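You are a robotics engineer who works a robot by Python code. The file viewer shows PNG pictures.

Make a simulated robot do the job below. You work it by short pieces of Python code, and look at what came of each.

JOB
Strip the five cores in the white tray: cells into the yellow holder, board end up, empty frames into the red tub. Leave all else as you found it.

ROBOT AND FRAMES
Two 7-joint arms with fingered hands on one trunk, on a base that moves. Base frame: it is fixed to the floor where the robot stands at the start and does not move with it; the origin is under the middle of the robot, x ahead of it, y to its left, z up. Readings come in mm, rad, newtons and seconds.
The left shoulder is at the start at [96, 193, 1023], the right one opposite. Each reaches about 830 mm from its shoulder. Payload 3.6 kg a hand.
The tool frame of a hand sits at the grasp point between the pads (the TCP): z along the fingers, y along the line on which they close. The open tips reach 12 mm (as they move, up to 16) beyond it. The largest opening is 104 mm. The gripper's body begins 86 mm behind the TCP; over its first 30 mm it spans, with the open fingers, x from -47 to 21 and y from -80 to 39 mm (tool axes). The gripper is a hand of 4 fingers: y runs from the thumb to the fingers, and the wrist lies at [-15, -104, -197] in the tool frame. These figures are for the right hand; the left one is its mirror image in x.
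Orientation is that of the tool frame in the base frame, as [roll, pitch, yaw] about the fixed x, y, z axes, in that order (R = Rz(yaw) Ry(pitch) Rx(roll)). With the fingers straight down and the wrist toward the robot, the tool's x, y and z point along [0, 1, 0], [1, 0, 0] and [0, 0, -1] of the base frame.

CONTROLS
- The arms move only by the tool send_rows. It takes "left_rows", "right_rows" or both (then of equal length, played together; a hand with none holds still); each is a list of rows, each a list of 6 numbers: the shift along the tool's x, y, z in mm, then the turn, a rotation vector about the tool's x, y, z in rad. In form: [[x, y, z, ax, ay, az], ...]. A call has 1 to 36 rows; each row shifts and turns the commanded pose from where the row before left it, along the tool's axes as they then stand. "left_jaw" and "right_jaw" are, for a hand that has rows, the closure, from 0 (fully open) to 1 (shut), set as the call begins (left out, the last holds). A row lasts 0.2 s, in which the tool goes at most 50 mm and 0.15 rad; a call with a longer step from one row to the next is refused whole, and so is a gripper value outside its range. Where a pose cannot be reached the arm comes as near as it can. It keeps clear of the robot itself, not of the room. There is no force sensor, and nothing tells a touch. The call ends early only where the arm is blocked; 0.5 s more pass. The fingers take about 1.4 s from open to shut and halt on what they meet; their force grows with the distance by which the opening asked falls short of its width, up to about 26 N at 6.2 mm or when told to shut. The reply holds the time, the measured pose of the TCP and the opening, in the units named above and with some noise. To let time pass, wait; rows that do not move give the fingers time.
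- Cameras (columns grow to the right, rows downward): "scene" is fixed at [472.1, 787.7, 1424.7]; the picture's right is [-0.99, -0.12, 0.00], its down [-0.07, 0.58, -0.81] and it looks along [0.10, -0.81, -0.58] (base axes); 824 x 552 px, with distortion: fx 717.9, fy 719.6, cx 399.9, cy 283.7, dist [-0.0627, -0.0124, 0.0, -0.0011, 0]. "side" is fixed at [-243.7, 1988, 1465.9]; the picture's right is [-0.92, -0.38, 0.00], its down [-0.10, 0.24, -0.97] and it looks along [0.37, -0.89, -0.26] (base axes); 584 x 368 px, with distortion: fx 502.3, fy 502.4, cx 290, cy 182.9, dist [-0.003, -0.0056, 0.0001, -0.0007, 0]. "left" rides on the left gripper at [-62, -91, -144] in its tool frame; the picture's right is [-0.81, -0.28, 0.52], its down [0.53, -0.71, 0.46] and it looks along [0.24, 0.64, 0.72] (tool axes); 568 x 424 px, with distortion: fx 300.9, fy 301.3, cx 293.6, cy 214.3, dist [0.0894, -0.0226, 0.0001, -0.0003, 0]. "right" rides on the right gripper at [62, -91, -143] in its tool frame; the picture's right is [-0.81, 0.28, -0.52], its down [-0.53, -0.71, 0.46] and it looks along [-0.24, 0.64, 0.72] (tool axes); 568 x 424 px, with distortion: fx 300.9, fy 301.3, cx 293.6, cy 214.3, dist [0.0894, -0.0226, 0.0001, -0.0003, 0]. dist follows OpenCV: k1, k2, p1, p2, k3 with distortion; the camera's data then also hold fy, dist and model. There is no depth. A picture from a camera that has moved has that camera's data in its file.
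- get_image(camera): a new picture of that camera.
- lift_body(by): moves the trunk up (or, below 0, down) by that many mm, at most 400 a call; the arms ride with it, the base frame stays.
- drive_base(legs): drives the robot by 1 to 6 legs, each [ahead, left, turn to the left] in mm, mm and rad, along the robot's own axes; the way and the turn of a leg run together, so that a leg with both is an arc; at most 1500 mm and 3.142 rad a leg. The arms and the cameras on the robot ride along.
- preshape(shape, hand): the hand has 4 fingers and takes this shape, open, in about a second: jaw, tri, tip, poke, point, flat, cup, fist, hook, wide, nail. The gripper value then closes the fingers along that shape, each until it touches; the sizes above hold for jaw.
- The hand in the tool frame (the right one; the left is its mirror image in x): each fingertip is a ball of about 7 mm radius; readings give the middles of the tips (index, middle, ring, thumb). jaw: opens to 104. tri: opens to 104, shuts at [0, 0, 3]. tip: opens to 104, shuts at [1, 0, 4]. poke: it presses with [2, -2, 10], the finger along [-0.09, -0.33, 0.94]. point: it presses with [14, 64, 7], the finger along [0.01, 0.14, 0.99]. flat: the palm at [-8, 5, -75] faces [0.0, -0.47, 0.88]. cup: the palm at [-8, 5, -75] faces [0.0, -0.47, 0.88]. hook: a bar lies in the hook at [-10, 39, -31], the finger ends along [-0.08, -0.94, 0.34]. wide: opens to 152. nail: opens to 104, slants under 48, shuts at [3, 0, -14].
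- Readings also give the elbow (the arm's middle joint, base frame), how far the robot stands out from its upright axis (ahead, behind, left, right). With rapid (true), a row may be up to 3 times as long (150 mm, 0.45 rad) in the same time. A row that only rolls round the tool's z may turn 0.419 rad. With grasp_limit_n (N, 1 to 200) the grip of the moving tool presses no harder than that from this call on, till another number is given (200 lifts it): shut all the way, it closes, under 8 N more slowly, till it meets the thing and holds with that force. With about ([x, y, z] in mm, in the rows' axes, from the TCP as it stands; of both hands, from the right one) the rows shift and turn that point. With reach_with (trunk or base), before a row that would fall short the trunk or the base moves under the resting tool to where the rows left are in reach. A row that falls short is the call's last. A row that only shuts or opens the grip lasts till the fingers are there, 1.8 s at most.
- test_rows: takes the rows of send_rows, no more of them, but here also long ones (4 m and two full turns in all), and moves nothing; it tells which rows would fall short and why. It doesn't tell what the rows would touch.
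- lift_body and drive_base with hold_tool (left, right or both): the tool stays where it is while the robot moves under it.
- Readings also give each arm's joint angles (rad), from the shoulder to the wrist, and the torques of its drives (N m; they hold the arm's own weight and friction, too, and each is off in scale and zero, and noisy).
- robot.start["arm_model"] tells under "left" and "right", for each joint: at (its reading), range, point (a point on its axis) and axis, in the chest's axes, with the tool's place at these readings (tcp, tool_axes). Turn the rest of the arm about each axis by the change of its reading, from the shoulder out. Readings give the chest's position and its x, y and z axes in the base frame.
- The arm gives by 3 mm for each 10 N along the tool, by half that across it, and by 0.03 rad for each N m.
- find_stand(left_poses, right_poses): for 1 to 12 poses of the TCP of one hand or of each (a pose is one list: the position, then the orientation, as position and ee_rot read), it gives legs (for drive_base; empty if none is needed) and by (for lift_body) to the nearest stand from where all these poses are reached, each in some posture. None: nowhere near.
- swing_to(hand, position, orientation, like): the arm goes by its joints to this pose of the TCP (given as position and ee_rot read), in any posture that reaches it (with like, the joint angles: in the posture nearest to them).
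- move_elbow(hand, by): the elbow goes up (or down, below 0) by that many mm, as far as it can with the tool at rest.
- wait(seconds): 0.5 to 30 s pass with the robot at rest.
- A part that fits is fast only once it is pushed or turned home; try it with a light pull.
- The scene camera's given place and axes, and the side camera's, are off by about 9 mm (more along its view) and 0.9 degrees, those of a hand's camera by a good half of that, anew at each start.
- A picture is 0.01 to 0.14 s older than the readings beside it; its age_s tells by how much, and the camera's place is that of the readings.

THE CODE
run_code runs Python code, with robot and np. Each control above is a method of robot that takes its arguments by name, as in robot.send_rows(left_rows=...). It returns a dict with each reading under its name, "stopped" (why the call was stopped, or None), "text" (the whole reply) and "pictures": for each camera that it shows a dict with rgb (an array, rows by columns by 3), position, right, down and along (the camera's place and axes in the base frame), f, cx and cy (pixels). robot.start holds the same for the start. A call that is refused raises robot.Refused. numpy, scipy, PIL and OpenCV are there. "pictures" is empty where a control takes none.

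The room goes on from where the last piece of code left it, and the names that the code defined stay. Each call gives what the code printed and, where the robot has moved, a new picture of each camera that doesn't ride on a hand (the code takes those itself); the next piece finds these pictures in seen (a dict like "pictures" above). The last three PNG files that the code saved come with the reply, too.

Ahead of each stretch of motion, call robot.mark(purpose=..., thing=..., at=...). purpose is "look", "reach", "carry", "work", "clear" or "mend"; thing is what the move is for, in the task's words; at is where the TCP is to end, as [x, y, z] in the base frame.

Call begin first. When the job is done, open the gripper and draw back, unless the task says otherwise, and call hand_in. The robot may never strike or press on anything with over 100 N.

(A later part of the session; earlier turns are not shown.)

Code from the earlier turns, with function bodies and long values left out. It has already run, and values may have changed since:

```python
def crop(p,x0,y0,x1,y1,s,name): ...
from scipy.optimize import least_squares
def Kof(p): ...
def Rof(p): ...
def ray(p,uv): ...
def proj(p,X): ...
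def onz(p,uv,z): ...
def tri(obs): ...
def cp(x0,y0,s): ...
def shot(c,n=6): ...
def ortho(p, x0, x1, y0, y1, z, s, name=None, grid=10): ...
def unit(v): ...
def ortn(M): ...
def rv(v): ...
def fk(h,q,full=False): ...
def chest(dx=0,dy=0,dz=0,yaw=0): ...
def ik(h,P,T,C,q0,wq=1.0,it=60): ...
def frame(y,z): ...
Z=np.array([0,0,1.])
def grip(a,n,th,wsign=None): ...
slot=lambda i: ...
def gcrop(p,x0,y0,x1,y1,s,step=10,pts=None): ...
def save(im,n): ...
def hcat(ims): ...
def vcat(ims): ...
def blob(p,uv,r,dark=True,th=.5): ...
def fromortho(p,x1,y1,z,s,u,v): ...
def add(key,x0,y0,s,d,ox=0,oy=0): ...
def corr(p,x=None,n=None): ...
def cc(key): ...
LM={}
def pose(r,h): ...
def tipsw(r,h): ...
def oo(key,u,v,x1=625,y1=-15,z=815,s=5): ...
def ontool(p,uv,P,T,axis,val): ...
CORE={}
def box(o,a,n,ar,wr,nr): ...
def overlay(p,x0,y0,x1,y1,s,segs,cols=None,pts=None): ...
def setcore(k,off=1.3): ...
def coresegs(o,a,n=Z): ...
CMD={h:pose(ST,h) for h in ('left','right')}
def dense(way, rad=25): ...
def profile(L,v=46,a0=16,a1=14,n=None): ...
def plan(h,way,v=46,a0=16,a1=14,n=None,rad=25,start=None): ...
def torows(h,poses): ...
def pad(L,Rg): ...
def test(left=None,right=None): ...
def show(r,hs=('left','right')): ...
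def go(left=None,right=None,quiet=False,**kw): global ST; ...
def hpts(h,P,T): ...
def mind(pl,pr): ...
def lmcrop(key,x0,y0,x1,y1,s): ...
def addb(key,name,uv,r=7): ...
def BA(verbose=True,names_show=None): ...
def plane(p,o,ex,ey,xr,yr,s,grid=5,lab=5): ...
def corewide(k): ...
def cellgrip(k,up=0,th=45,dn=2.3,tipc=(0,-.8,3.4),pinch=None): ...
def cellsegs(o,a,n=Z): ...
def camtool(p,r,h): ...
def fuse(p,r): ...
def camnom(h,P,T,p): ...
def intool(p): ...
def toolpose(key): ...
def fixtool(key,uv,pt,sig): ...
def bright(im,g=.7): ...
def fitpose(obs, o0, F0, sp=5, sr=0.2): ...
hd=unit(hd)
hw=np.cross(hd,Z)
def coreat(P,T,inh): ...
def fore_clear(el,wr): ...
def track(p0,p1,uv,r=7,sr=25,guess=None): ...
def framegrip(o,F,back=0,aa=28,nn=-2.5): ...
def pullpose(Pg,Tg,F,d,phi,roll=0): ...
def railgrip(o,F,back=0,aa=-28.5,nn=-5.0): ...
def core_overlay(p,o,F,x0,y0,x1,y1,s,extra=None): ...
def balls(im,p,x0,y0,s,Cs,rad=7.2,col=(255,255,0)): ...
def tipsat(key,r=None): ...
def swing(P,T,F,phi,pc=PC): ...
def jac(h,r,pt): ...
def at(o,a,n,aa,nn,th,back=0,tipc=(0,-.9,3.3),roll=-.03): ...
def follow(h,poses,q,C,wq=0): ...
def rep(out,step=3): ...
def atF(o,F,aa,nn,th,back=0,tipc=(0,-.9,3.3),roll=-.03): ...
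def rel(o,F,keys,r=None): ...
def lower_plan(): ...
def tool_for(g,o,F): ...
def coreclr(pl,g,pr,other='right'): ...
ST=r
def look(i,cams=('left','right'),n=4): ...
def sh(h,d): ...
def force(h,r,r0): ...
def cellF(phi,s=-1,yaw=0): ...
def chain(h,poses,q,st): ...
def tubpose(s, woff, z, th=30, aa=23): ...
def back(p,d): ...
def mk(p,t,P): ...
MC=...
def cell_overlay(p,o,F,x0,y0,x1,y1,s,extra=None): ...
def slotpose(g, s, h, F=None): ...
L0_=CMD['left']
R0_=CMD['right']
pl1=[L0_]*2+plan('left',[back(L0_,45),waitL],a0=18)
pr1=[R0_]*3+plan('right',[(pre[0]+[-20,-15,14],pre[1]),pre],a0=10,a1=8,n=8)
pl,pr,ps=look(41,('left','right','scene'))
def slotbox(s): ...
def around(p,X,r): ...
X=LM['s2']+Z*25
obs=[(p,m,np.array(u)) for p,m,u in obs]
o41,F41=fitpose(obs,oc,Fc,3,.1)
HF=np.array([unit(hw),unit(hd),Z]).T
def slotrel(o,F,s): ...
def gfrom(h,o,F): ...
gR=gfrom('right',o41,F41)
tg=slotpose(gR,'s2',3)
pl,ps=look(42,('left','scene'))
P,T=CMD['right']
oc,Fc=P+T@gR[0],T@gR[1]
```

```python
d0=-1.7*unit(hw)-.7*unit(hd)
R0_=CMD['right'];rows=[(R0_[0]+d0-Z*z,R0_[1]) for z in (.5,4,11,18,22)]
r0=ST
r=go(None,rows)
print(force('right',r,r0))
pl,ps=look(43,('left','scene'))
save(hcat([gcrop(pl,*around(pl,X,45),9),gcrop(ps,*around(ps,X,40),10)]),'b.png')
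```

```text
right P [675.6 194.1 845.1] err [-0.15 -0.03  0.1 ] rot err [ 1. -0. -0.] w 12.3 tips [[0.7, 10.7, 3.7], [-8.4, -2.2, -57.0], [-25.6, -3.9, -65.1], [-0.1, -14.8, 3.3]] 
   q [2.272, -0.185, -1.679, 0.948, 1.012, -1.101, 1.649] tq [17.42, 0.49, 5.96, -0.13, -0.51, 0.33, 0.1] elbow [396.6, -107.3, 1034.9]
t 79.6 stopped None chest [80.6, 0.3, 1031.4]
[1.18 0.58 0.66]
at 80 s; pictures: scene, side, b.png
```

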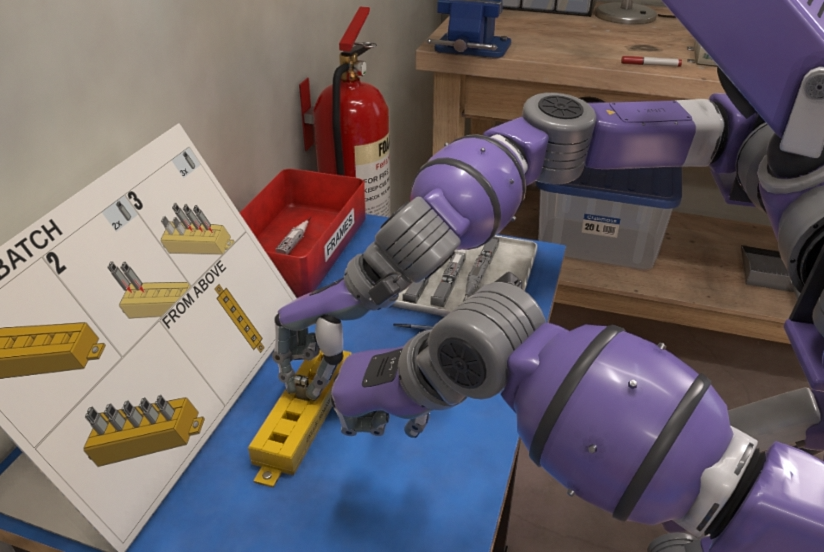

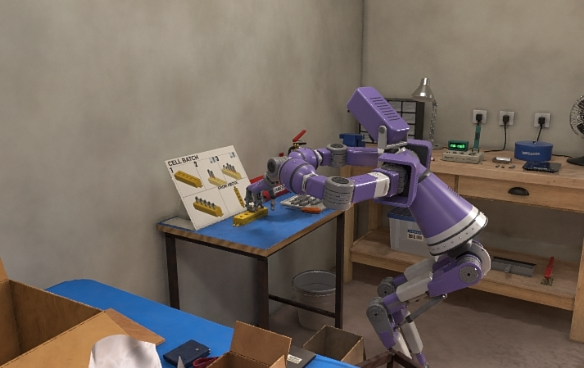

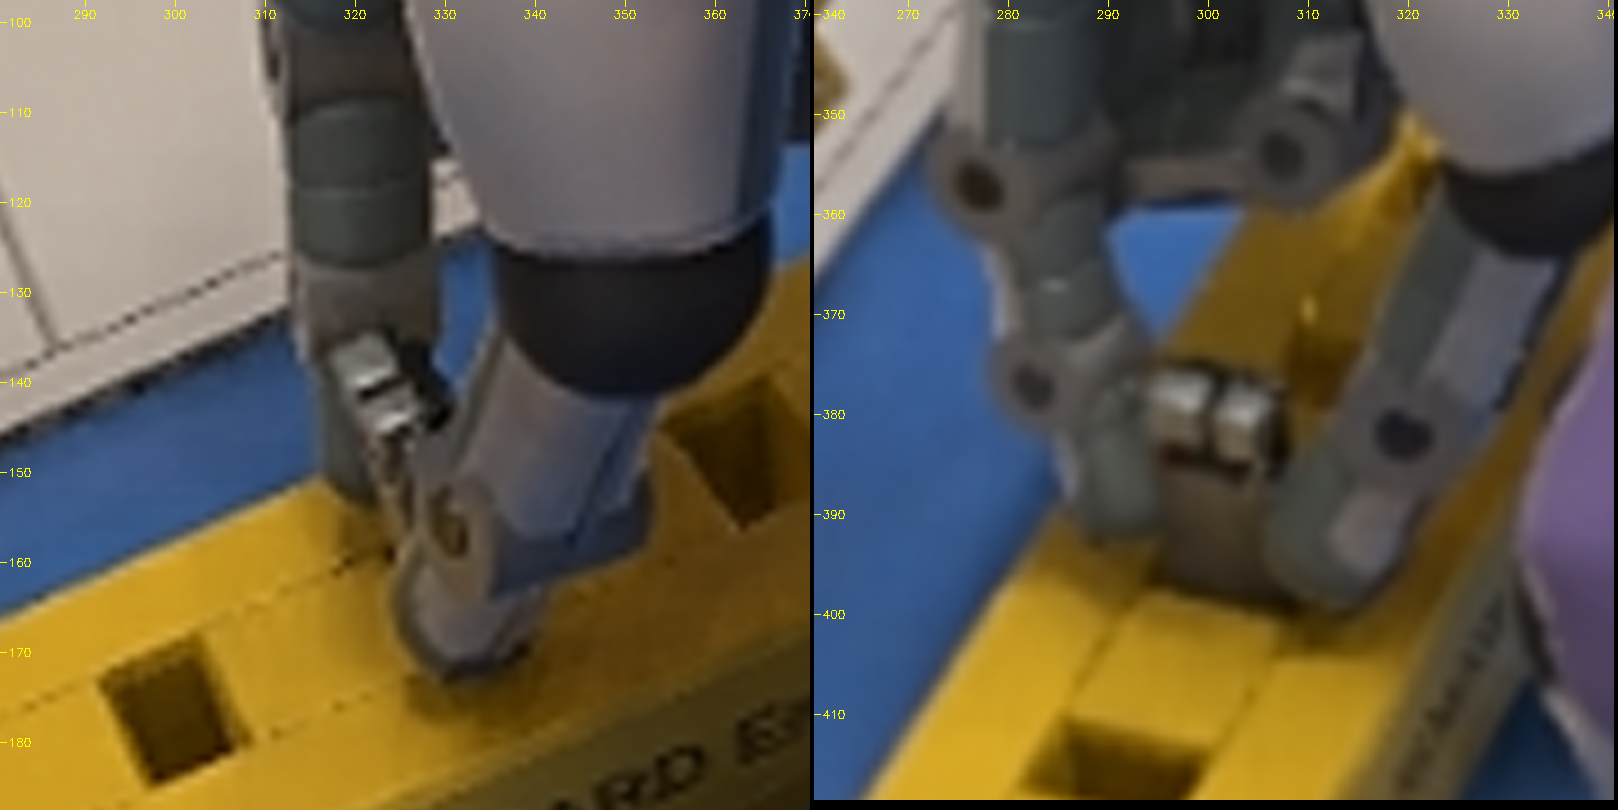

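```python
C=(np.array(ST['chest position']),ortn(np.array(ST['chest axes']).T))
qL=np.array(ST['left_joint angles']);qR=np.array(ST['right_joint angles'])
def coreposes(k,up=0,tf=30,tc=-15):
    o=np.array(CORE[k]['o'],float).copy();o[2]=811.9;a=unit(np.r_[CORE[k]['a'][:2],0])
    f=at(o,a,Z,27,0,tf,up,tipc=(0,-1.3,3.3));c=at(o,a,Z,-28,1.6,tc,up,tipc=(0,-1.3,3.3))
    return (dict(left=f,right=c) if a[1]>0 else dict(left=c,right=f))
for k in 'BCDE':
    print(k,CORE[k]['o'],CORE[k]['a'])
    p=coreposes(k);u=coreposes(k,40)
    for h,q in(('left',qL),('right',qR)):
        c=chain(h,[u[h],p[h]],q,CMD[h]);print('  ',h,p[h][0],c[0],np.round(c[1:],2))
    print('   gap',mind([p['left']],[p['right']]))
```

```text
B [ 476.29 -164.22  811.7 ] [0.17 0.99 0.  ]
   left [ 482.37 -136.18  814.79] [ 1.99  0.37 -1.5   2.05  0.69 -1.19  1.79] [  0.     0.34 157.91   1.01]
   right [ 472.54 -192.87  816.72] [ 2.13  1.31 -1.56  2.44  0.86 -1.18  1.54] [  0.     0.07 199.64   1.14]
   gap [6.]
C [528.91 -71.31 811.68] [-0.18 -0.98  0.  ]
   left [535.22 -43.11 816.72] [ 2.11  0.52 -1.52  2.    0.87 -1.23  1.48] [  0.     0.44 194.23   1.04]
   right [525.   -99.73 814.79] [ 2.04  1.06 -1.54  2.28  0.73 -1.03  1.81] [  0.     0.22 174.34   1.03]
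   gap [6.]
D [569.98 -72.24 811.65] [-0.21 -0.98  0.  ]
   left [577.16 -44.25 816.72] [ 2.11  0.49 -1.5   1.82  0.94 -1.13  1.32] [  0.     0.55 192.52   1.03]
   right [ 565.19 -100.53  814.79] [ 2.06  0.99 -1.55  2.14  0.76 -1.    1.77] [  0.     0.3  174.34   1.  ]
   gap [6.]
E [ 590.08 -187.45  811.71] [0.15 0.99 0.  ]
   left [ 595.61 -159.29  814.79] [ 2.02  0.23 -1.46  1.56  0.85 -0.97  1.5 ] [  0.     0.57 163.24   0.97]
   right [ 586.89 -216.16  816.72] [ 2.14  1.13 -1.54  1.98  1.01 -1.02  1.25] [  0.     0.29 200.07   1.02]
   gap [6.]
at 80 s; pictures: none, as the robot has not moved
```

```python
uB=coreposes('B',24);u2=coreposes('B',55)
R0_=CMD['right'];L0_=CMD['left']
pr1=[R0_]*2+plan('right',[(R0_[0]+[0,-6,42],R0_[1]),(u2['right'][0]+[25,35,0],u2['right'][1]),uB['right']],a0=16,a1=13,rad=25)
pl1=[L0_]*4+plan('left',[(u2['left'][0]+[10,45,8],u2['left'][1]),uB['left']],n=len(pr1)-3,a1=13)
print(len(pl1),len(pr1),mind(pl1,pr1))
for (P,T),(Q,S) in zip(pr1,pl1): print(P.round(),Q.round())
test(pl1,pr1)
```

```text
16 15 [31. 31. 37. 58. 77. 83. 75. 68. 62. 57. 53. 50. 42. 28. 16.  6.]
[676. 194. 845.] [560. 280. 890.]
[676. 194. 845.] [560. 280. 890.]
[676. 192. 860.] [560. 280. 890.]
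[671. 180. 886.] [560. 280. 890.]
[651. 140. 885.] [557. 265. 889.]
[631. 101. 883.] [552. 234. 888.]
[610.  61. 881.] [544. 190. 887.]
[590.  21. 880.] [536. 146. 886.]
[569. -18. 878.] [528. 102. 884.]
[549. -58. 876.] [519.  58. 883.]
[529. -97. 874.] [511.  14. 881.]
[ 508. -137.  873.] [503. -31. 880.]
[ 490. -168.  863.] [495. -75. 878.]
[ 478. -185.  848.] [ 489. -108.  863.]
[ 473. -193.  841.] [ 484. -127.  847.]
16 rows: every row is in reach
left fingertips at the last pose, as now bent (base frame): [[505.0, -142.0, 837.0], [482.0, -105.0, 877.0], [482.0, -87.0, 875.0], [457.0, -134.0, 836.0]]
right fingertips at the last pose, as now bent (base frame): [[484.0, -192.0, 836.0], [465.0, -213.0, 893.0], [459.0, -232.0, 895.0], [458.0, -188.0, 836.0]]
at 80 s; pictures: scene, side
```

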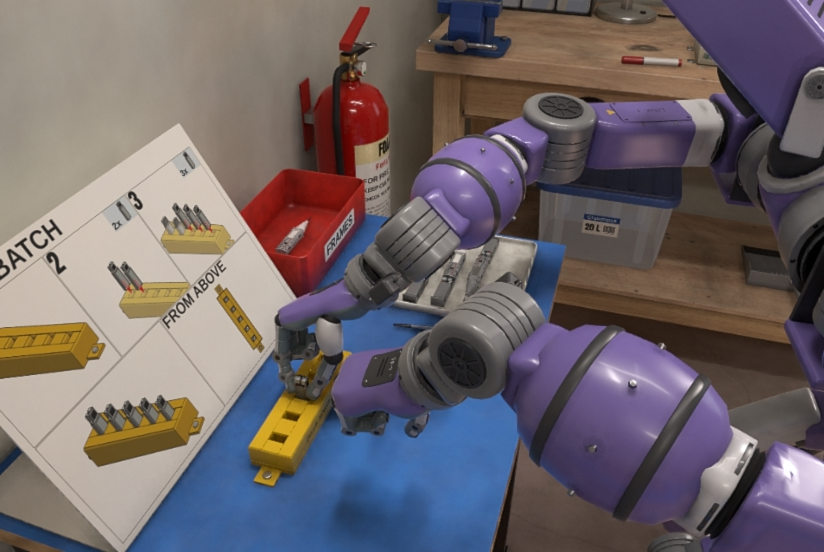

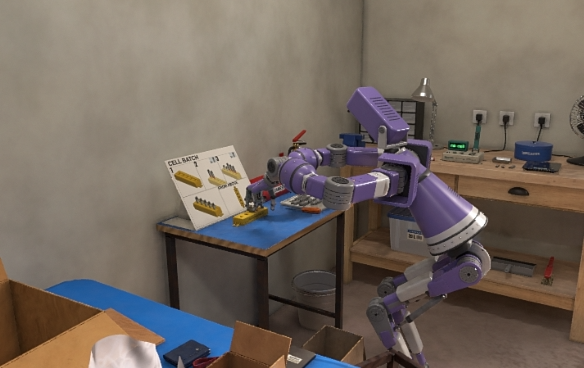

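```python
upR=(R0_[0]+[-2,-6,36],R0_[1])
mk('clear','first cell, left in the holder',upR[0])
r=go(None,[R0_]*2+plan('right',[upR],a0=12,a1=14),right_jaw=.76)
ps,=look(44,('scene',));save(gcrop(ps,260,345,350,425,8),'b.png')
if not r['stopped'] and r['right_gripper_width']>20:
    pr1=plan('right',[(u2['right'][0]+[25,35,0],u2['right'][1]),uB['right']],a0=20,a1=13,rad=25)
    pl1=[CMD['left']]+plan('left',[(u2['left'][0]+[10,45,8],u2['left'][1]),uB['left']],n=len(pr1),a1=13)
    print(mind(pl1,pr1))
    mk('reach','second core: its frame with the left hand, its cell with the right',coreposes('B')['right'][0])
    r=go(pl1,pr1,left_jaw=.74)
    pl,pr=look(45)
    oB=np.array([476.3,-164.2,811.9]);aB=unit(np.r_[CORE['B']['a'][:2],0]);FB=np.array([aB,np.cross(Z,aB),Z]).T
    save(hcat([core_overlay(pl,oB,FB,240,180,440,360,4.5),core_overlay(pr,oB,FB,140,210,340,390,4.5)]),'a.png')
    save(hcat([gcrop(pl,240,180,440,360,4.5),gcrop(pr,140,210,340,390,4.5)]),'c.png')
```

```text
right P [674.5 188.5 878.2] err [ 0.75  0.37 -2.8 ] rot err [ 1. -0. -1.] w 23.8 tips [[0.0, 20.2, 4.0], [-8.7, -3.8, -46.8], [-24.7, -8.0, -55.9], [0.1, -21.0, 2.4]] 
   q [2.325, -0.159, -1.628, 0.976, 1.044, -1.154, 1.613] tq [17.52, -0.04, 6.49, -0.77, -0.45, 0.3, 0.01] elbow [399.7, -113.1, 1052.8]
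t 82.1 stopped None chest [80.5, 0.3, 1031.4]
[62. 78. 84. 76. 69. 63. 58. 54. 51. 42. 28. 16.  6.]
left P [ 480.7 -137.   839.6] err [-1.67 -0.82  0.81] rot err [-3.  6. -2.] w 27.0 tips [[-0.6, 21.1, 4.0], [9.0, -3.7, -47.2], [24.7, -6.3, -54.5], [-0.2, -20.3, 3.8]] 
   q [2.121, 0.374, -1.555, 2.063, 0.768, -1.148, 1.857] tq [13.41, 0.33, 6.51, 0.68, -0.51, 0.41, 0.12] elbow [395.9, 279.8, 999.5]
right P [ 471.6 -192.2  839.5] err [-0.94  0.67 -1.22] rot err [-1.  5. -6.] w 23.8 tips [[0.0, 20.2, 4.0], [-8.7, -3.8, -46.8], [-24.7, -8.0, -55.9], [0.1, -21.0, 2.4]] 
   q [2.339, 1.302, -1.707, 2.447, 0.944, -1.185, 1.55] tq [8.82, -1.93, 6.85, 0.02, -0.49, 0.21, 0.07] elbow [206.6, -484.9, 1031.7]
t 85.3 stopped None chest [79.9, -0.6, 1035.4]
at 85 s; pictures: scene, side, b.png, a.png, c.png
```

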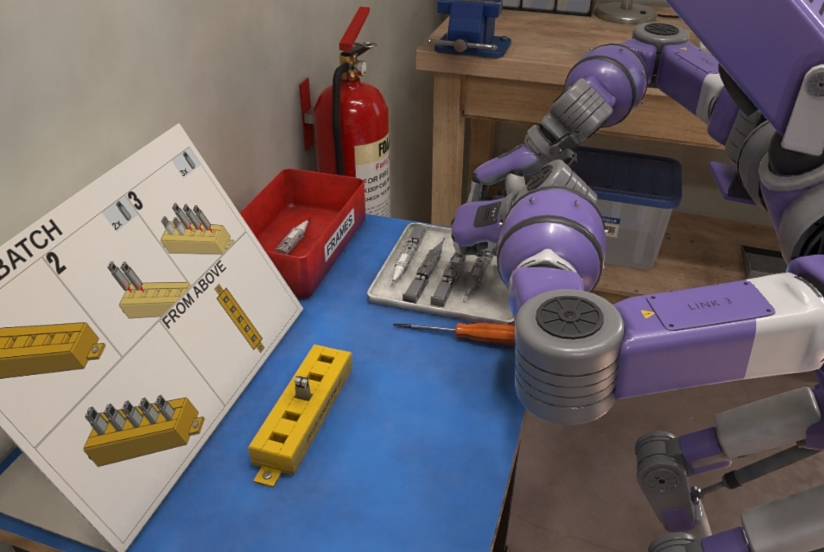

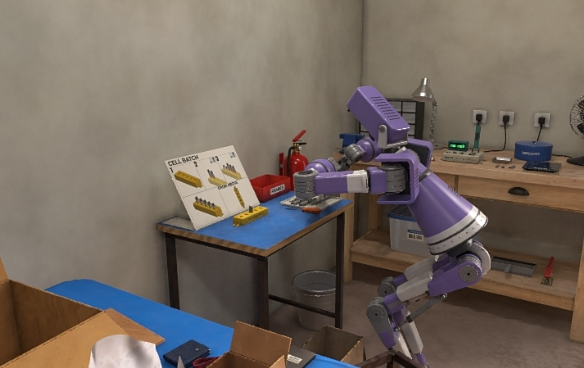

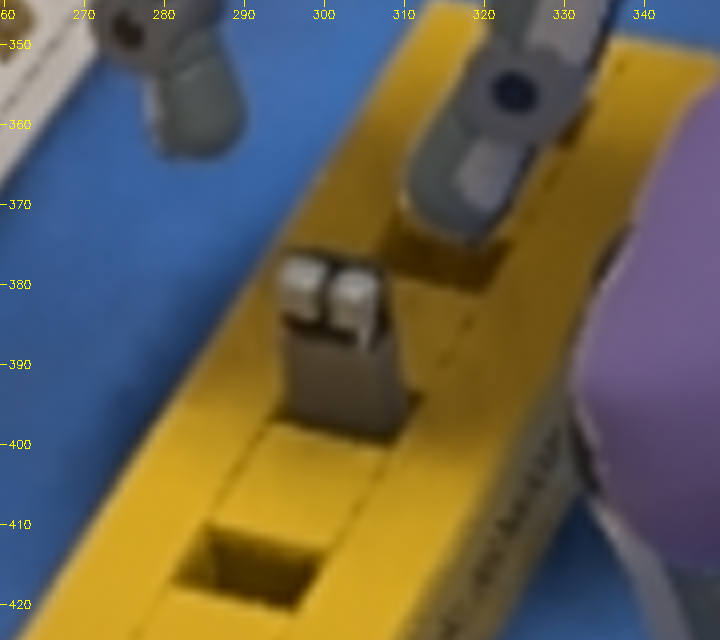

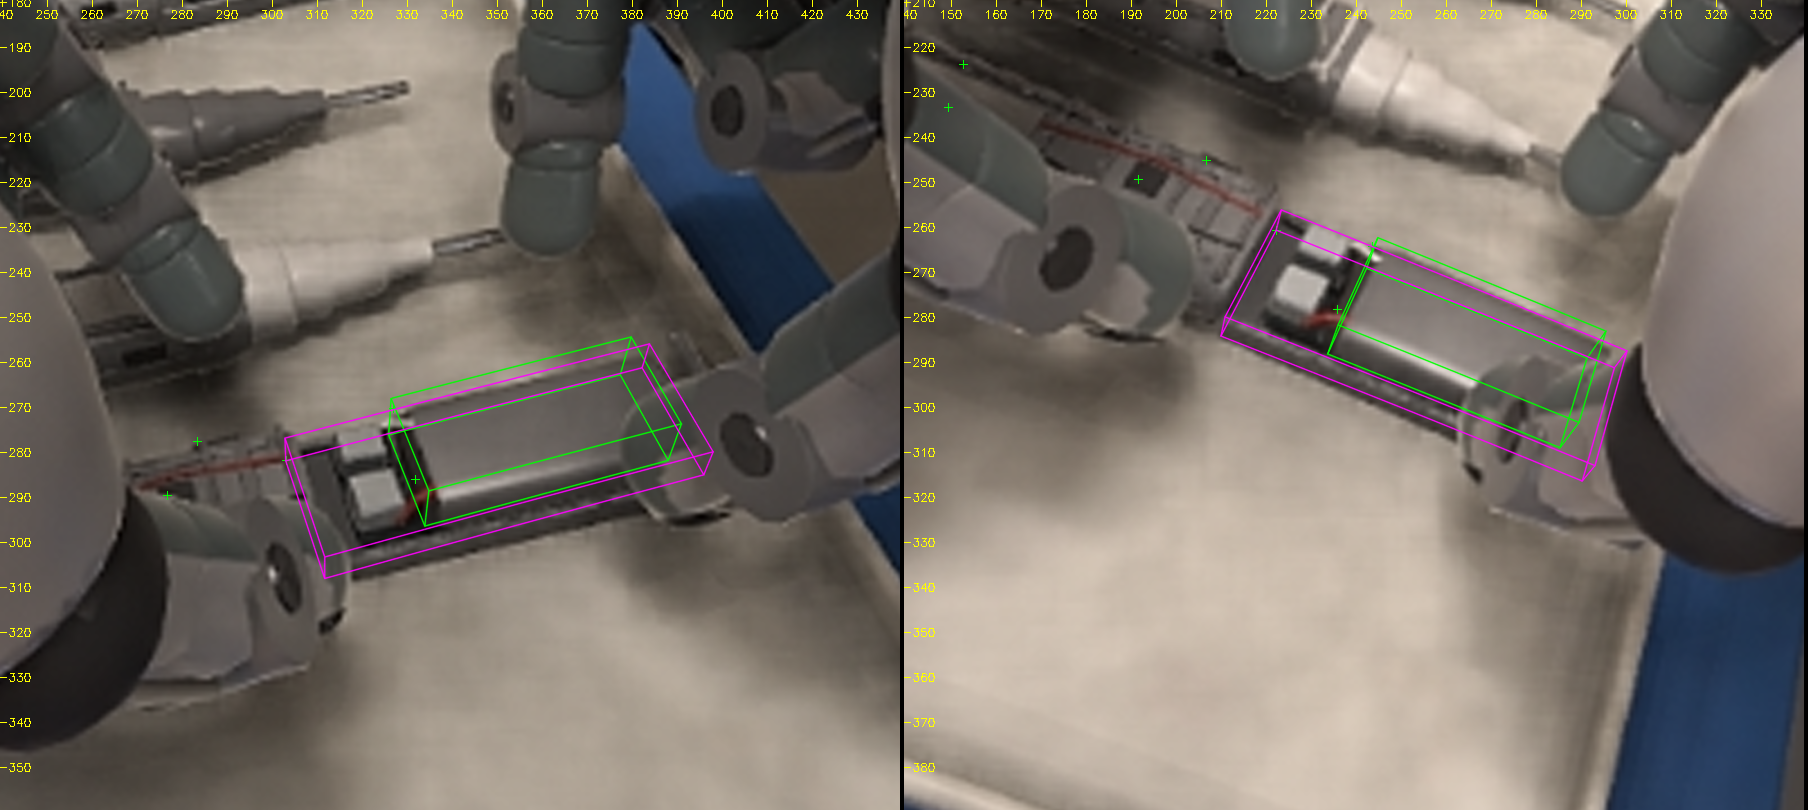

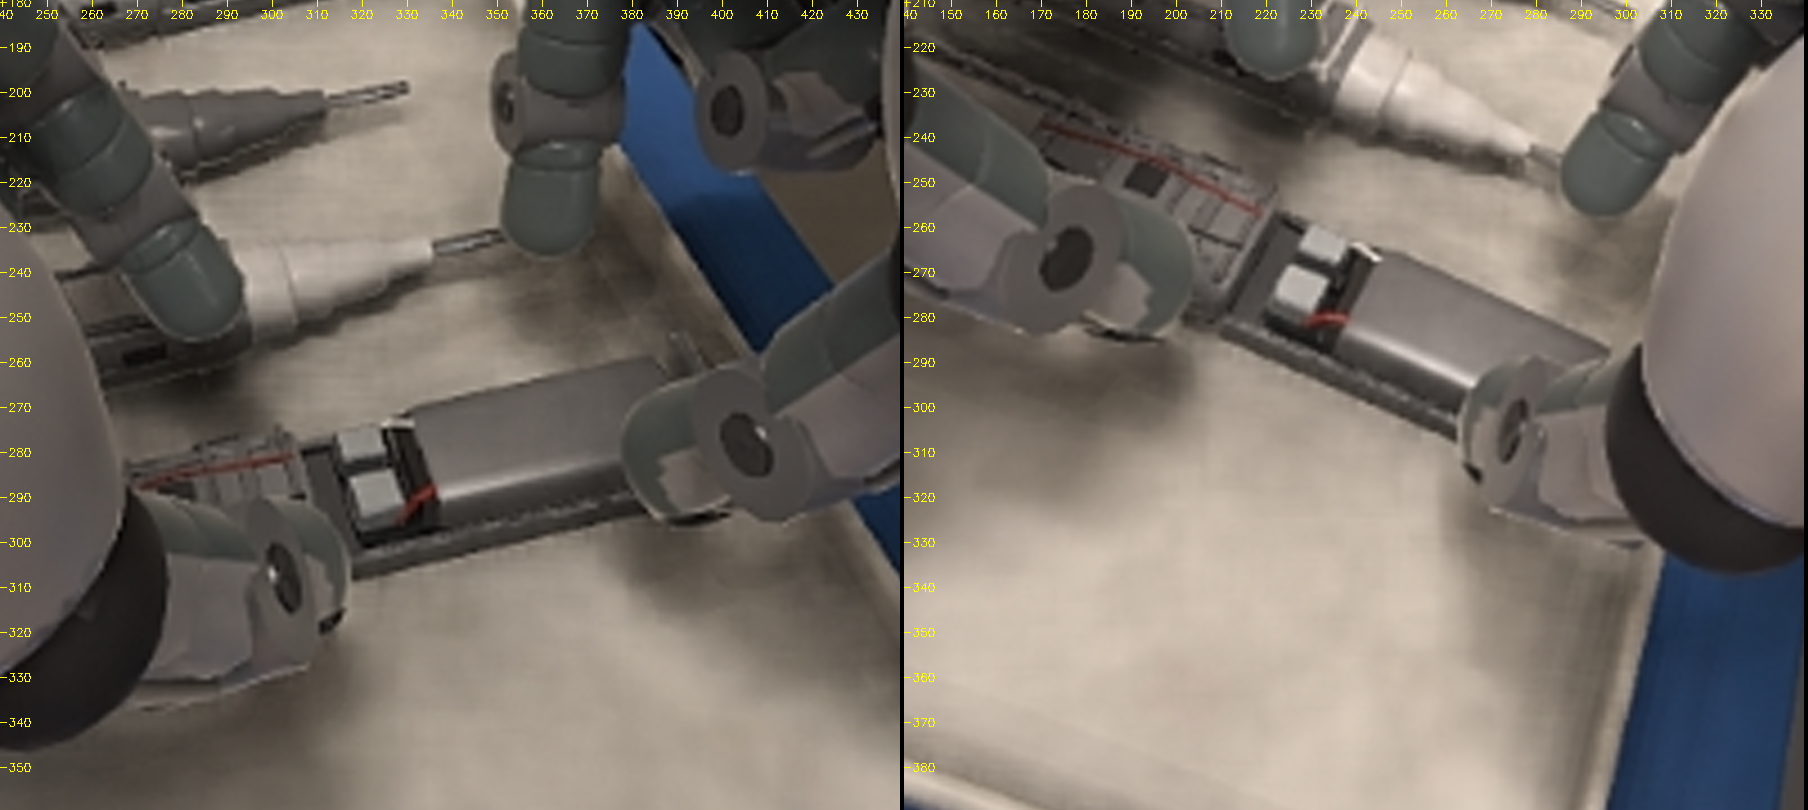

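```python
K=dict(cf=(8.4,3.8,4.4),cn=(8.4,-4.1,4.3),white=(.4,-5.5,4.6),red=(.5,5.4,4.5),chip=(34.5,-.2,6.4),tp=(-37,7.1,4.3),tm=(-37,-7.1,4.3),lb=(62.5,0,6.1),nose=(115.5,0,-1.2),tip=(130.6,0,-1.2))
K={k:np.array(v,float) for k,v in K.items()}
def planar(obs,o0,a0,sz=.7,quiet=False):
    y0=np.arctan2(a0[1],a0[0])
    def mk_(x): a=np.array([np.cos(y0+x[3]),np.sin(y0+x[3]),0]);return o0+x[:3],np.array([a,np.cross(Z,a),Z]).T
    def res(x):
        o,F=mk_(x);return np.r_[np.concatenate([(proj(p,o+F@K[m])[0]-np.array(uv))/.5 for p,m,uv in obs]),x[2]/sz]
    s=least_squares(res,np.zeros(4),x_scale=[1,1,1,.01]);o,F=mk_(s.x)
    if not quiet: print('res',np.round(s.fun[:-1]*.5,1),'o',o,'a',F[:,0].round(3))
    return o,F
ol=[(pl,'red',(335.8,288.5)),(pl,'white',(331.2,273.6)),(pl,'cf',(322.3,288.5)),(pl,'cn',(319.6,277.4)),(pl,'tm',(385.2,259))]
orr=[(pr,'cf',(228.5,272.5)),(pr,'cn',(232.7,263)),(pr,'red',(237.2,281.2)),(pr,'white',(245,267.2)),(pr,'chip',(193.4,249.4)),(pr,'tm',(295.8,287.8))]
oB1,FB1=planar(ol+orr,oB,aB,.3);oBl,FBl=planar(ol,oB,aB,.01);oBr,FBr=planar(orr,oB,aB,.01)
rel(oBl,FBl,['L45']);rel(oBr,FBr,['R45'])
print((LM['chB']-oB1)@FB1,(LM['chC']-oB1)@FB1,(LM['lbC']-oB1)@FB1)
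for uv in [(335.7,235.7),(351,232.8)]: print((onz(pl,uv,810.7)-oB1)@FB1)
```

```text
res [-0.4 -1.2 -0.9 -1.5 -0.  -0.8 -0.8 -0.7 -0.5 -0.  -1.2  1.4  0.1  1.2  0.2 -0.1 -0.3  0.2  0.3  1.2  0.1  1.5] o [ 474.56 -165.38  812.13] a [0.23 0.97 0.  ]
res [ 0.2 -0.3 -0.4 -0.6  0.6  0.2 -0.3  0.3 -0.2  0.5] o [ 473.97 -165.43  811.9 ] a [0.22 0.98 0.  ]
res [-1.   0.6  0.2  0.4  0.4 -1.1 -0.2 -0.7  0.5  0.5  0.1  0.3] o [ 475.33 -165.33  811.9 ] a [0.22 0.97 0.  ]
left [[26.9, -22.1, 24.4], [59.3, 5.7, 63.2], [76.3, 9.4, 61.6], [24.7, 19.3, 23.4]]
  T in core [[0.86, 0.06, -0.5], [0.04, -1.0, -0.05], [-0.5, 0.02, -0.86]] P [ 480.9 -138.2  838.9] cmd [ 482.4 -136.2  838.8]
right [[-25.8, -23.6, 24.3], [-48.2, 0.7, 70.6], [-66.1, 4.3, 75.2], [-27.8, 17.6, 24.8]]
  T in core [[0.97, 0.04, 0.26], [0.05, -1.0, -0.01], [0.26, 0.03, -0.97]] P [ 472.5 -193.   839.6] cmd [ 472.5 -192.9  840.7]
[35.62  0.66  6.57] [ 68.39 -35.71   6.45] [ 40.21 -36.33   6.01]
[-13.66 -37.39  -1.43]
[-25.32 -37.32  -1.43]
at 85 s; pictures: none, as the robot has not moved
```

```python
oB,FB=oB1.copy(),FB1;oB[2]=811.9;aB=FB[:,0]
def astride(o,F,bias_f=0,bias_c=0,nf=.2,nc=1.6,af=27,ac=-28,tf=30,tc=-15,up=0):
    a=F[:,0];near=-unit(np.cross(Z,a))*np.sign(np.cross(Z,a)[0])
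    f=at(o+near*bias_f,a,Z,af,nf,tf,up,tipc=(0,0,3.5));c=at(o+near*bias_c,a,Z,ac,nc,tc,up,tipc=(0,0,3.5))
    return (dict(left=f,right=c) if a[1]>0 else dict(left=c,right=f))
p=astride(oB,FB,1.3,1.3);u=astride(oB,FB,1.3,1.3,up=14);m=astride(oB,FB,1.3,1.3,up=4.5)
r0=ST
r=go([u['left'],m['left'],p['left']],[u['right'],m['right'],p['right']])
pl,pr=look(46)
save(hcat([core_overlay(pl,oB,FB,240,180,420,330,5),core_overlay(pr,oB,FB,160,190,340,340,5)]),'a.png')
rel(oB,FB,['L46','R46'])
```

```text
left P [ 478.2 -137.4  818.2] err [-1.47 -0.35  3.07] rot err [-2.  0.  1.] w 27.0 tips [[-0.6, 21.1, 4.0], [9.0, -3.7, -47.2], [24.7, -6.3, -54.5], [-0.2, -20.3, 3.8]] 
   q [2.07, 0.391, -1.58, 2.051, 0.73, -1.08, 1.803] tq [12.36, -0.11, 6.09, 1.35, -0.29, 0.29, 0.11] elbow [392.0, 286.9, 981.2]
right P [ 466.4 -192.2  817.7] err [-0.28  1.02  0.82] rot err [-3.  6.  1.] w 24.2 tips [[0.0, 20.2, 4.0], [-8.7, -3.8, -46.8], [-24.7, -8.0, -55.9], [0.1, -21.0, 2.4]] 
   q [2.272, 1.292, -1.731, 2.473, 0.829, -1.208, 1.655] tq [6.83, -0.93, 5.47, 0.28, -0.42, 0.12, 0.05] elbow [209.5, -485.1, 1023.9]
t 86.3 stopped None chest [79.5, -0.4, 1035.4]
left [[26.3, -18.4, 3.1], [59.9, 7.9, 42.0], [77.1, 10.7, 40.3], [26.1, 23.0, 2.1]]
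  T in core [[0.87, 0.02, -0.5], [0.0, -1.0, -0.03], [-0.5, 0.03, -0.86]] P [ 478.3 -137.   817.7] cmd [ 479.7 -137.1  815.1]
right [[-26.5, -18.5, 1.2], [-47.8, 6.9, 47.4], [-65.5, 11.3, 52.0], [-26.6, 22.7, 1.7]]
  T in core [[0.97, -0.01, 0.26], [0.0, -1.0, -0.03], [0.26, 0.03, -0.97]] P [ 466.6 -191.7  816.4] cmd [ 466.7 -193.2  816.9]
at 86 s; pictures: scene, side, a.png
```

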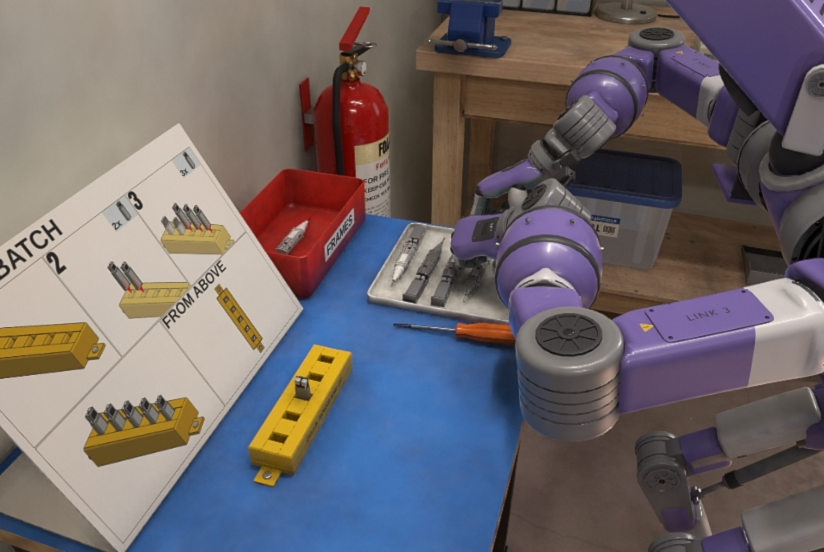

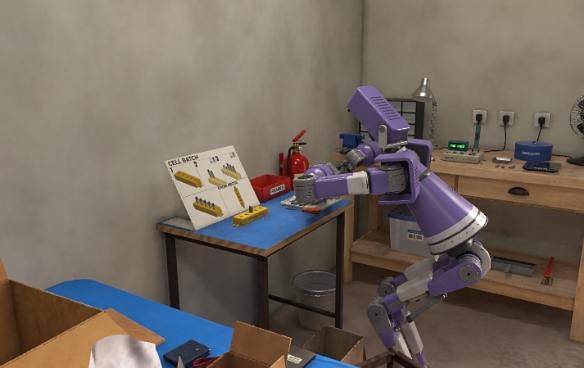

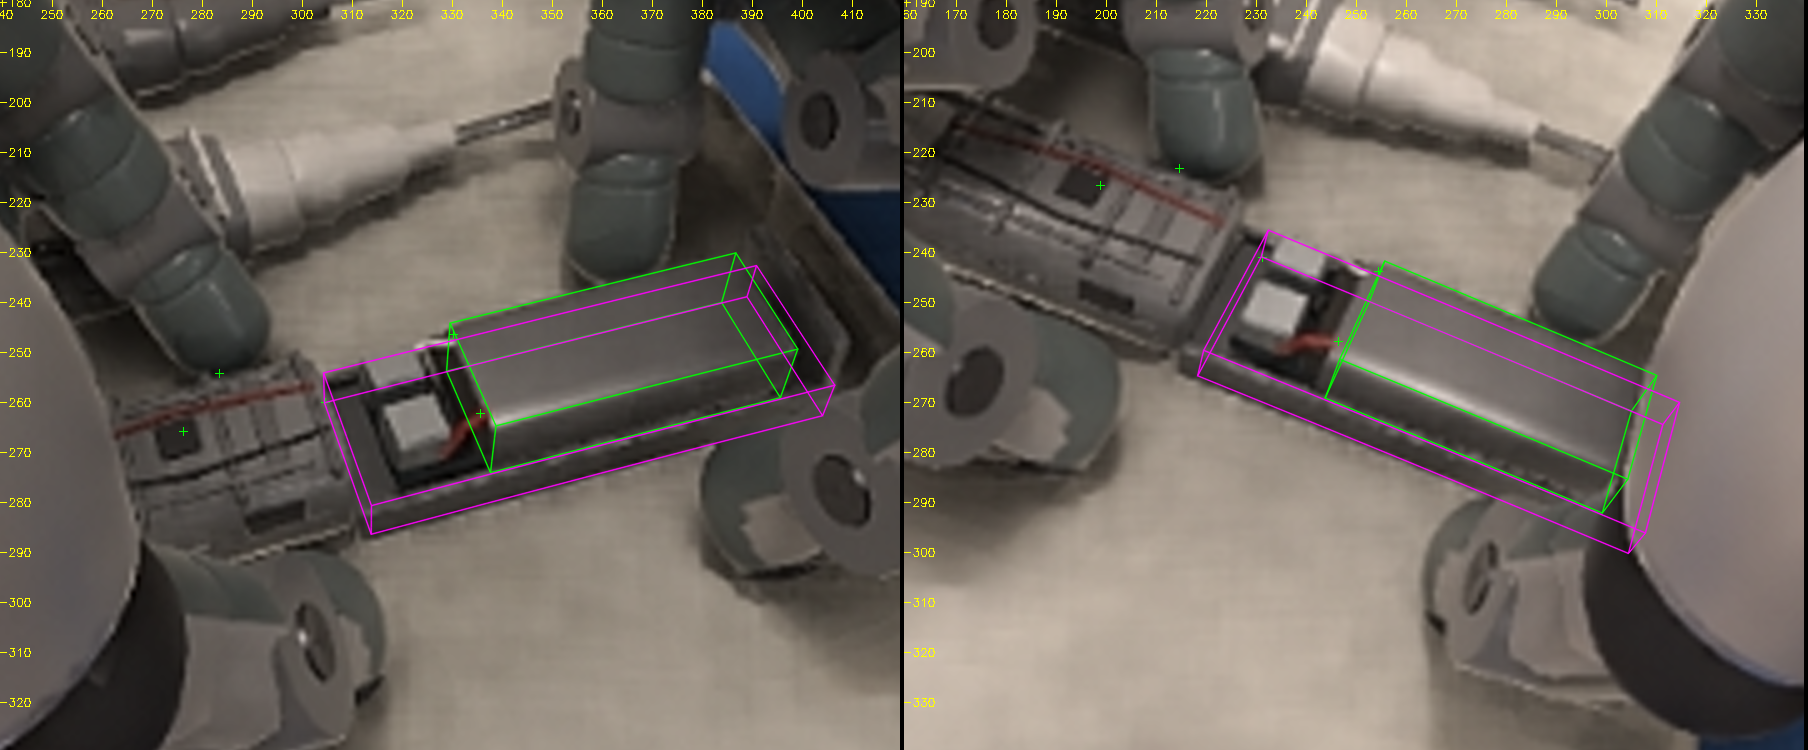

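```python
for uv in [(330.7,206.8)]: print((onz(pl,uv,810.7)-oB)@FB)
print((onz(pr,(285.5,218),810.7)-oB)@FB,(onz(cc('R45'),(279,243.5),810.7)-oB)@FB)
print(force('left',ST,r0),force('right',ST,r0))
ol=[(pl,'red',(335.3,263.5)),(pl,'cf',(322.5,263.7)),(pl,'cn',(318.8,252.8)),(pl,'chip',(275,267.5))]
orr=[(pr,'cf',(233.5,250.5)),(pr,'cn',(238.7,240.5)),(pr,'red',(245.5,258)),(pr,'chip',(194.5,226.7))]
o_,F_=planar(ol+orr,oB,aB,1);rel(o_,F_,['L46','R46'])
save(hcat([gcrop(pl,220,150,350,290,6),gcrop(pr,140,150,280,290,6)]),'a.png')
```

```text
[-13.65 -42.13  -1.2 ]
[-12.16 -40.02  -1.2 ] [-13.88 -39.05  -1.2 ]
[ 1.65 -0.03  1.07] [2.07 1.71 3.06]
res [ 0.8 -0.7 -0.6  0.2 -1.3  0.2  0.2  0.1  0.1  0.4  0.1  0.3 -0.5  0.1  0.8  0.1] o [ 472.92 -163.91  814.32] a [0.23 0.97 0.  ]
left [[25.3, -20.3, 0.7], [58.8, 6.1, 39.5], [76.0, 8.9, 37.9], [25.0, 21.1, -0.4]]
  T in core [[0.87, 0.02, -0.5], [0.0, -1.0, -0.03], [-0.5, 0.03, -0.86]] P [ 478.3 -137.   817.7] cmd [ 479.7 -137.1  815.1]
right [[-27.5, -20.5, -1.2], [-48.8, 4.8, 45.0], [-66.6, 9.2, 49.6], [-27.7, 20.7, -0.8]]
  T in core [[0.97, -0.0, 0.26], [0.0, -1.0, -0.03], [0.26, 0.03, -0.97]] P [ 466.6 -191.7  816.4] cmd [ 466.7 -193.2  816.9]
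at 86 s; pictures: a.png
```

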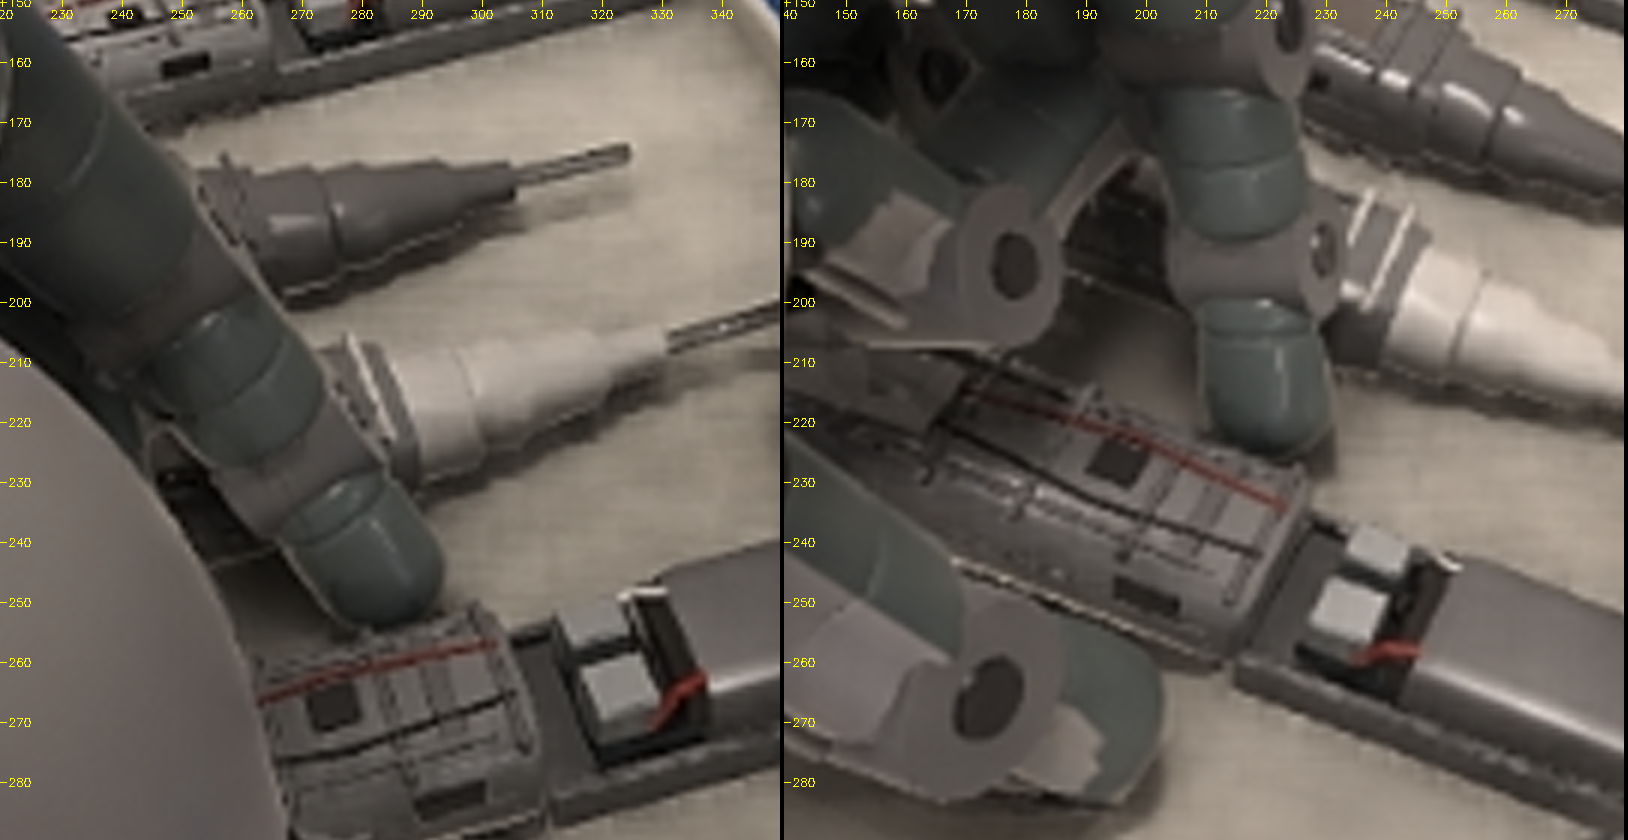

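```python
Lg=sh('left',-2.4*Z);Rg=sh('right',-.5*Z-.8*aB)
r46=ST;mk('work','cell of the second core, pulled out of its frame',Rg[0]+20*Z)
r=go([Lg]*4,[Rg]*4,left_jaw=1.0,right_jaw=1.0,grasp_limit_n=200)
pl,pr=look(47)
save(hcat([core_overlay(pl,oB,FB,240,200,420,330,5),core_overlay(pr,oB,FB,160,200,340,330,5)]),'a.png')
rel(oB,FB,['L47','R47']);print(force('left',ST,r46),force('right',ST,r46))
```

```text
left P [ 478.7 -138.3  816.5] err [-0.97 -1.25  3.77] rot err [-4.  5.  1.] w 15.6 tips [[-1.1, 11.6, 4.3], [9.2, -2.9, -50.6], [25.1, -7.2, -58.4], [-2.2, -15.9, 2.8]] 
   q [2.068, 0.389, -1.581, 2.046, 0.731, -1.077, 1.799] tq [12.05, -0.35, 4.87, 0.43, -0.62, 0.03, 0.16] elbow [394.9, 285.8, 978.3]
right P [ 466.1 -193.2  817.1] err [-0.4   0.8   0.72] rot err [-0.  2.  1.] w 12.3 tips [[1.7, 10.8, 4.2], [-8.4, -3.0, -50.0], [-25.0, -7.1, -57.3], [-0.4, -17.1, 2.6]] 
   q [2.272, 1.295, -1.731, 2.473, 0.827, -1.204, 1.651] tq [6.76, -0.43, 5.02, 0.73, -0.19, -0.08, -0.01] elbow [210.7, -485.4, 1023.6]
t 87.5 stopped None chest [78.8, 1.1, 1034.5]
left [[24.7, -9.0, 1.0], [61.0, 7.0, 42.9], [78.6, 11.5, 41.5], [24.1, 18.6, 2.2]]
  T in core [[0.86, 0.02, -0.5], [0.0, -1.0, -0.03], [-0.5, 0.02, -0.86]] P [ 478.1 -137.8  815.8] cmd [ 479.7 -137.1  812.7]
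right [[-25.3, -9.0, 2.2], [-48.8, 6.2, 51.7], [-66.7, 10.5, 54.4], [-27.5, 18.9, 2.5]]
  T in core [[0.97, -0.01, 0.26], [0.0, -1.0, -0.03], [0.26, 0.03, -0.97]] P [ 466.4 -192.1  817.5] cmd [ 466.5 -194.   816.4]
[-2.54  2.58  3.31] [ 2.63  1.33 -0.9 ]
at 87 s; pictures: scene, side, a.png
```

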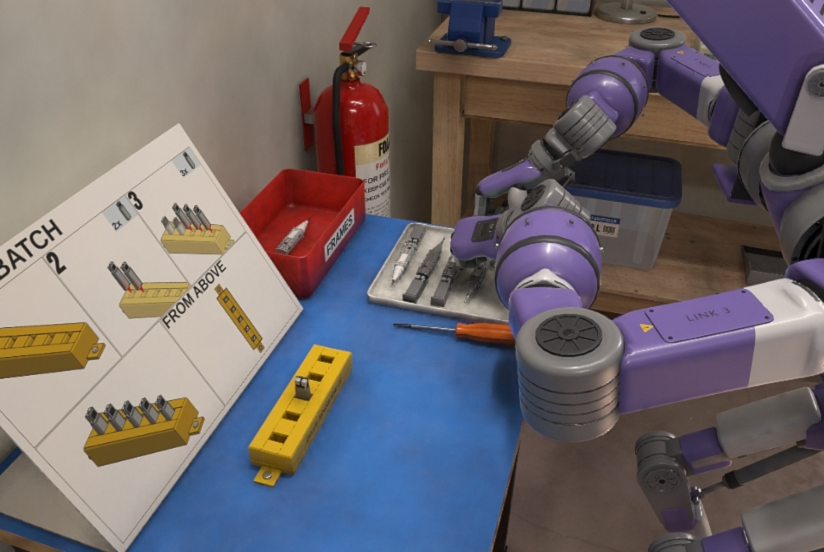

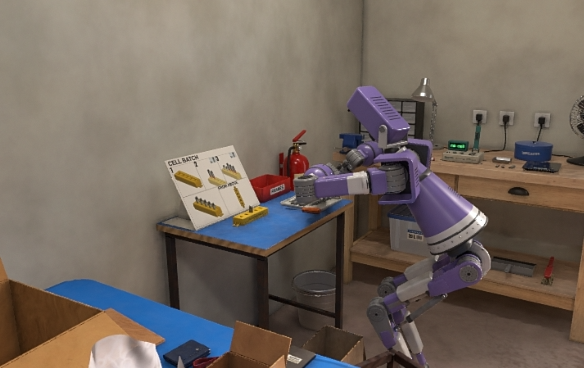

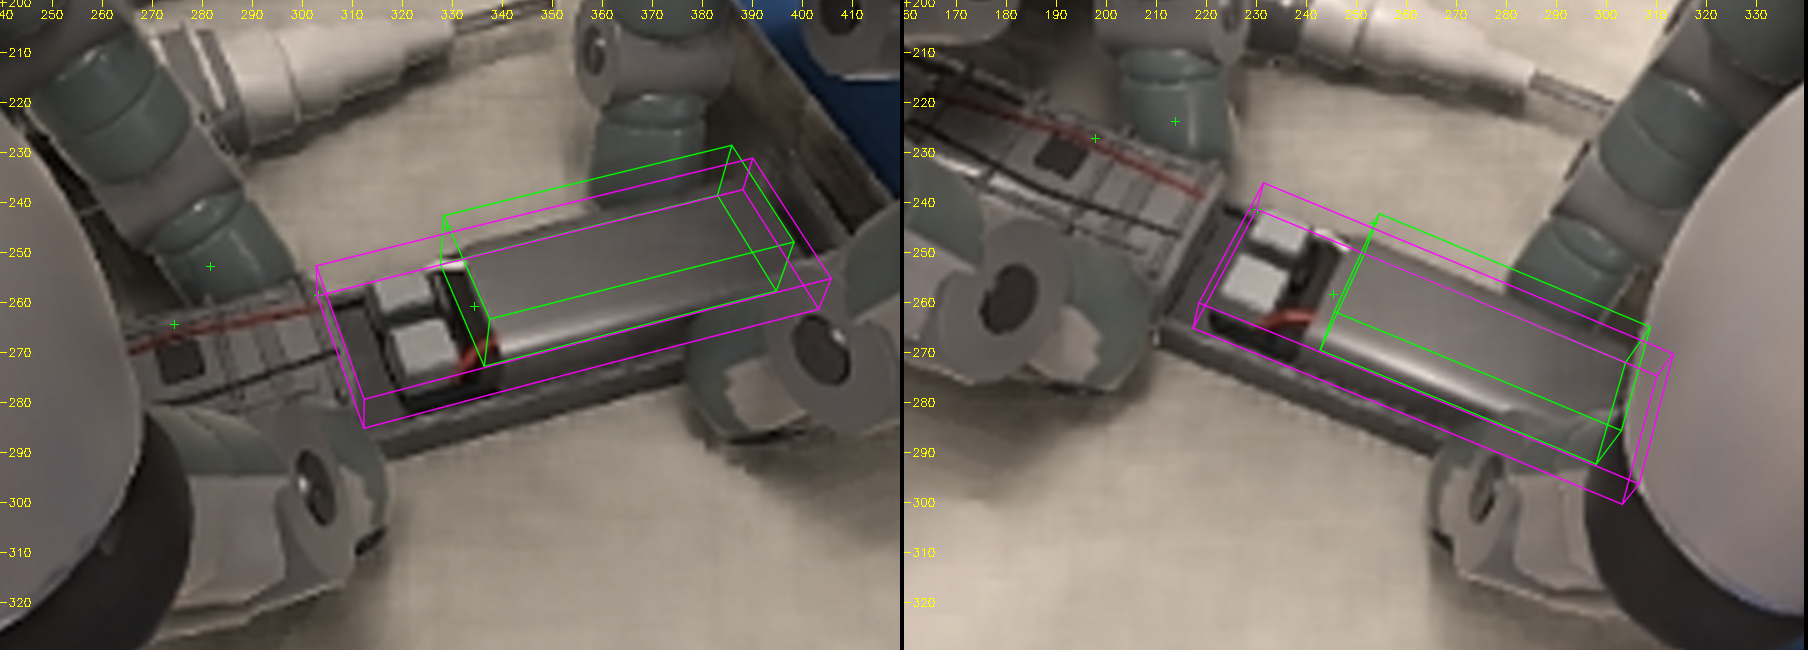

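```python
def pull(a,hc,hf,ups=(2,5,9,13,17),dns=(1.5,3,4.5,5,5)):
    up=unit(Z-.12*a);dn=unit(-Z-.15*a);c=CMD[hc];f=CMD[hf]
    d={hc:[(c[0]+up*u,c[1]) for u in ups],hf:[(f[0]+dn*u,f[1]) for u in dns]}
    return go(d['left'],d['right'])
r47=ST;Lseat=CMD['left']
r=pull(aB,'right','left')
pl,pr=look(48)
save(hcat([gcrop(pl,260,200,420,320,5.5),gcrop(pr,170,200,330,320,5.5)]),'a.png')
rel(oB,FB,['L48','R48']);print(force('left',ST,r46),force('right',ST,r46))
```

```text
left P [ 478.4 -138.5  816. ] err [-1.1  -0.73  8.21] rot err [-6.  1. -4.] w 13.1 tips [[-1.1, 11.6, 4.3], [8.9, -1.7, -60.0], [24.7, -4.9, -64.3], [-2.1, -16.2, 1.7]] 
   q [2.065, 0.389, -1.58, 2.044, 0.724, -1.073, 1.796] tq [9.32, 0.79, 1.47, -0.28, 0.21, -0.82, -0.19] elbow [391.8, 283.0, 976.4]
right P [ 465.  -195.2  831.8] err [-1.04  0.78 -1.46] rot err [-0.  2.  1.] w 0.0 tips [[2.9, 1.9, 4.2], [-7.9, -4.0, -51.0], [-25.0, -7.1, -57.3], [-2.3, -5.4, 2.4]] 
   q [2.302, 1.311, -1.698, 2.477, 0.892, -1.222, 1.618] tq [7.87, -0.67, 6.72, 0.34, -0.57, 0.22, 0.07] elbow [202.3, -493.2, 1028.8]
t 89.7 stopped None chest [78.7, 1.1, 1034.5]
left [[24.3, -8.8, 1.7], [65.1, 6.4, 51.8], [80.9, 9.6, 47.5], [24.4, 19.1, 3.6]]
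  T in core [[0.86, 0.01, -0.5], [-0.0, -1.0, -0.03], [-0.5, 0.03, -0.86]] P [ 477.8 -138.2  816.4] cmd [ 479.5 -137.8  807.8]
right [[-27.8, 0.1, 18.7], [-52.3, 7.5, 69.1], [-70.4, 10.8, 70.8], [-33.2, 7.5, 18.9]]
  T in core [[0.97, -0.01, 0.26], [-0.0, -1.0, -0.03], [0.26, 0.03, -0.97]] P [ 465.3 -195.8  833.9] cmd [ 466.  -196.   833.3]
[-2.58  0.79 10.41] [ 0.9   0.64 -3.63]
at 90 s; pictures: scene, side, a.png
```

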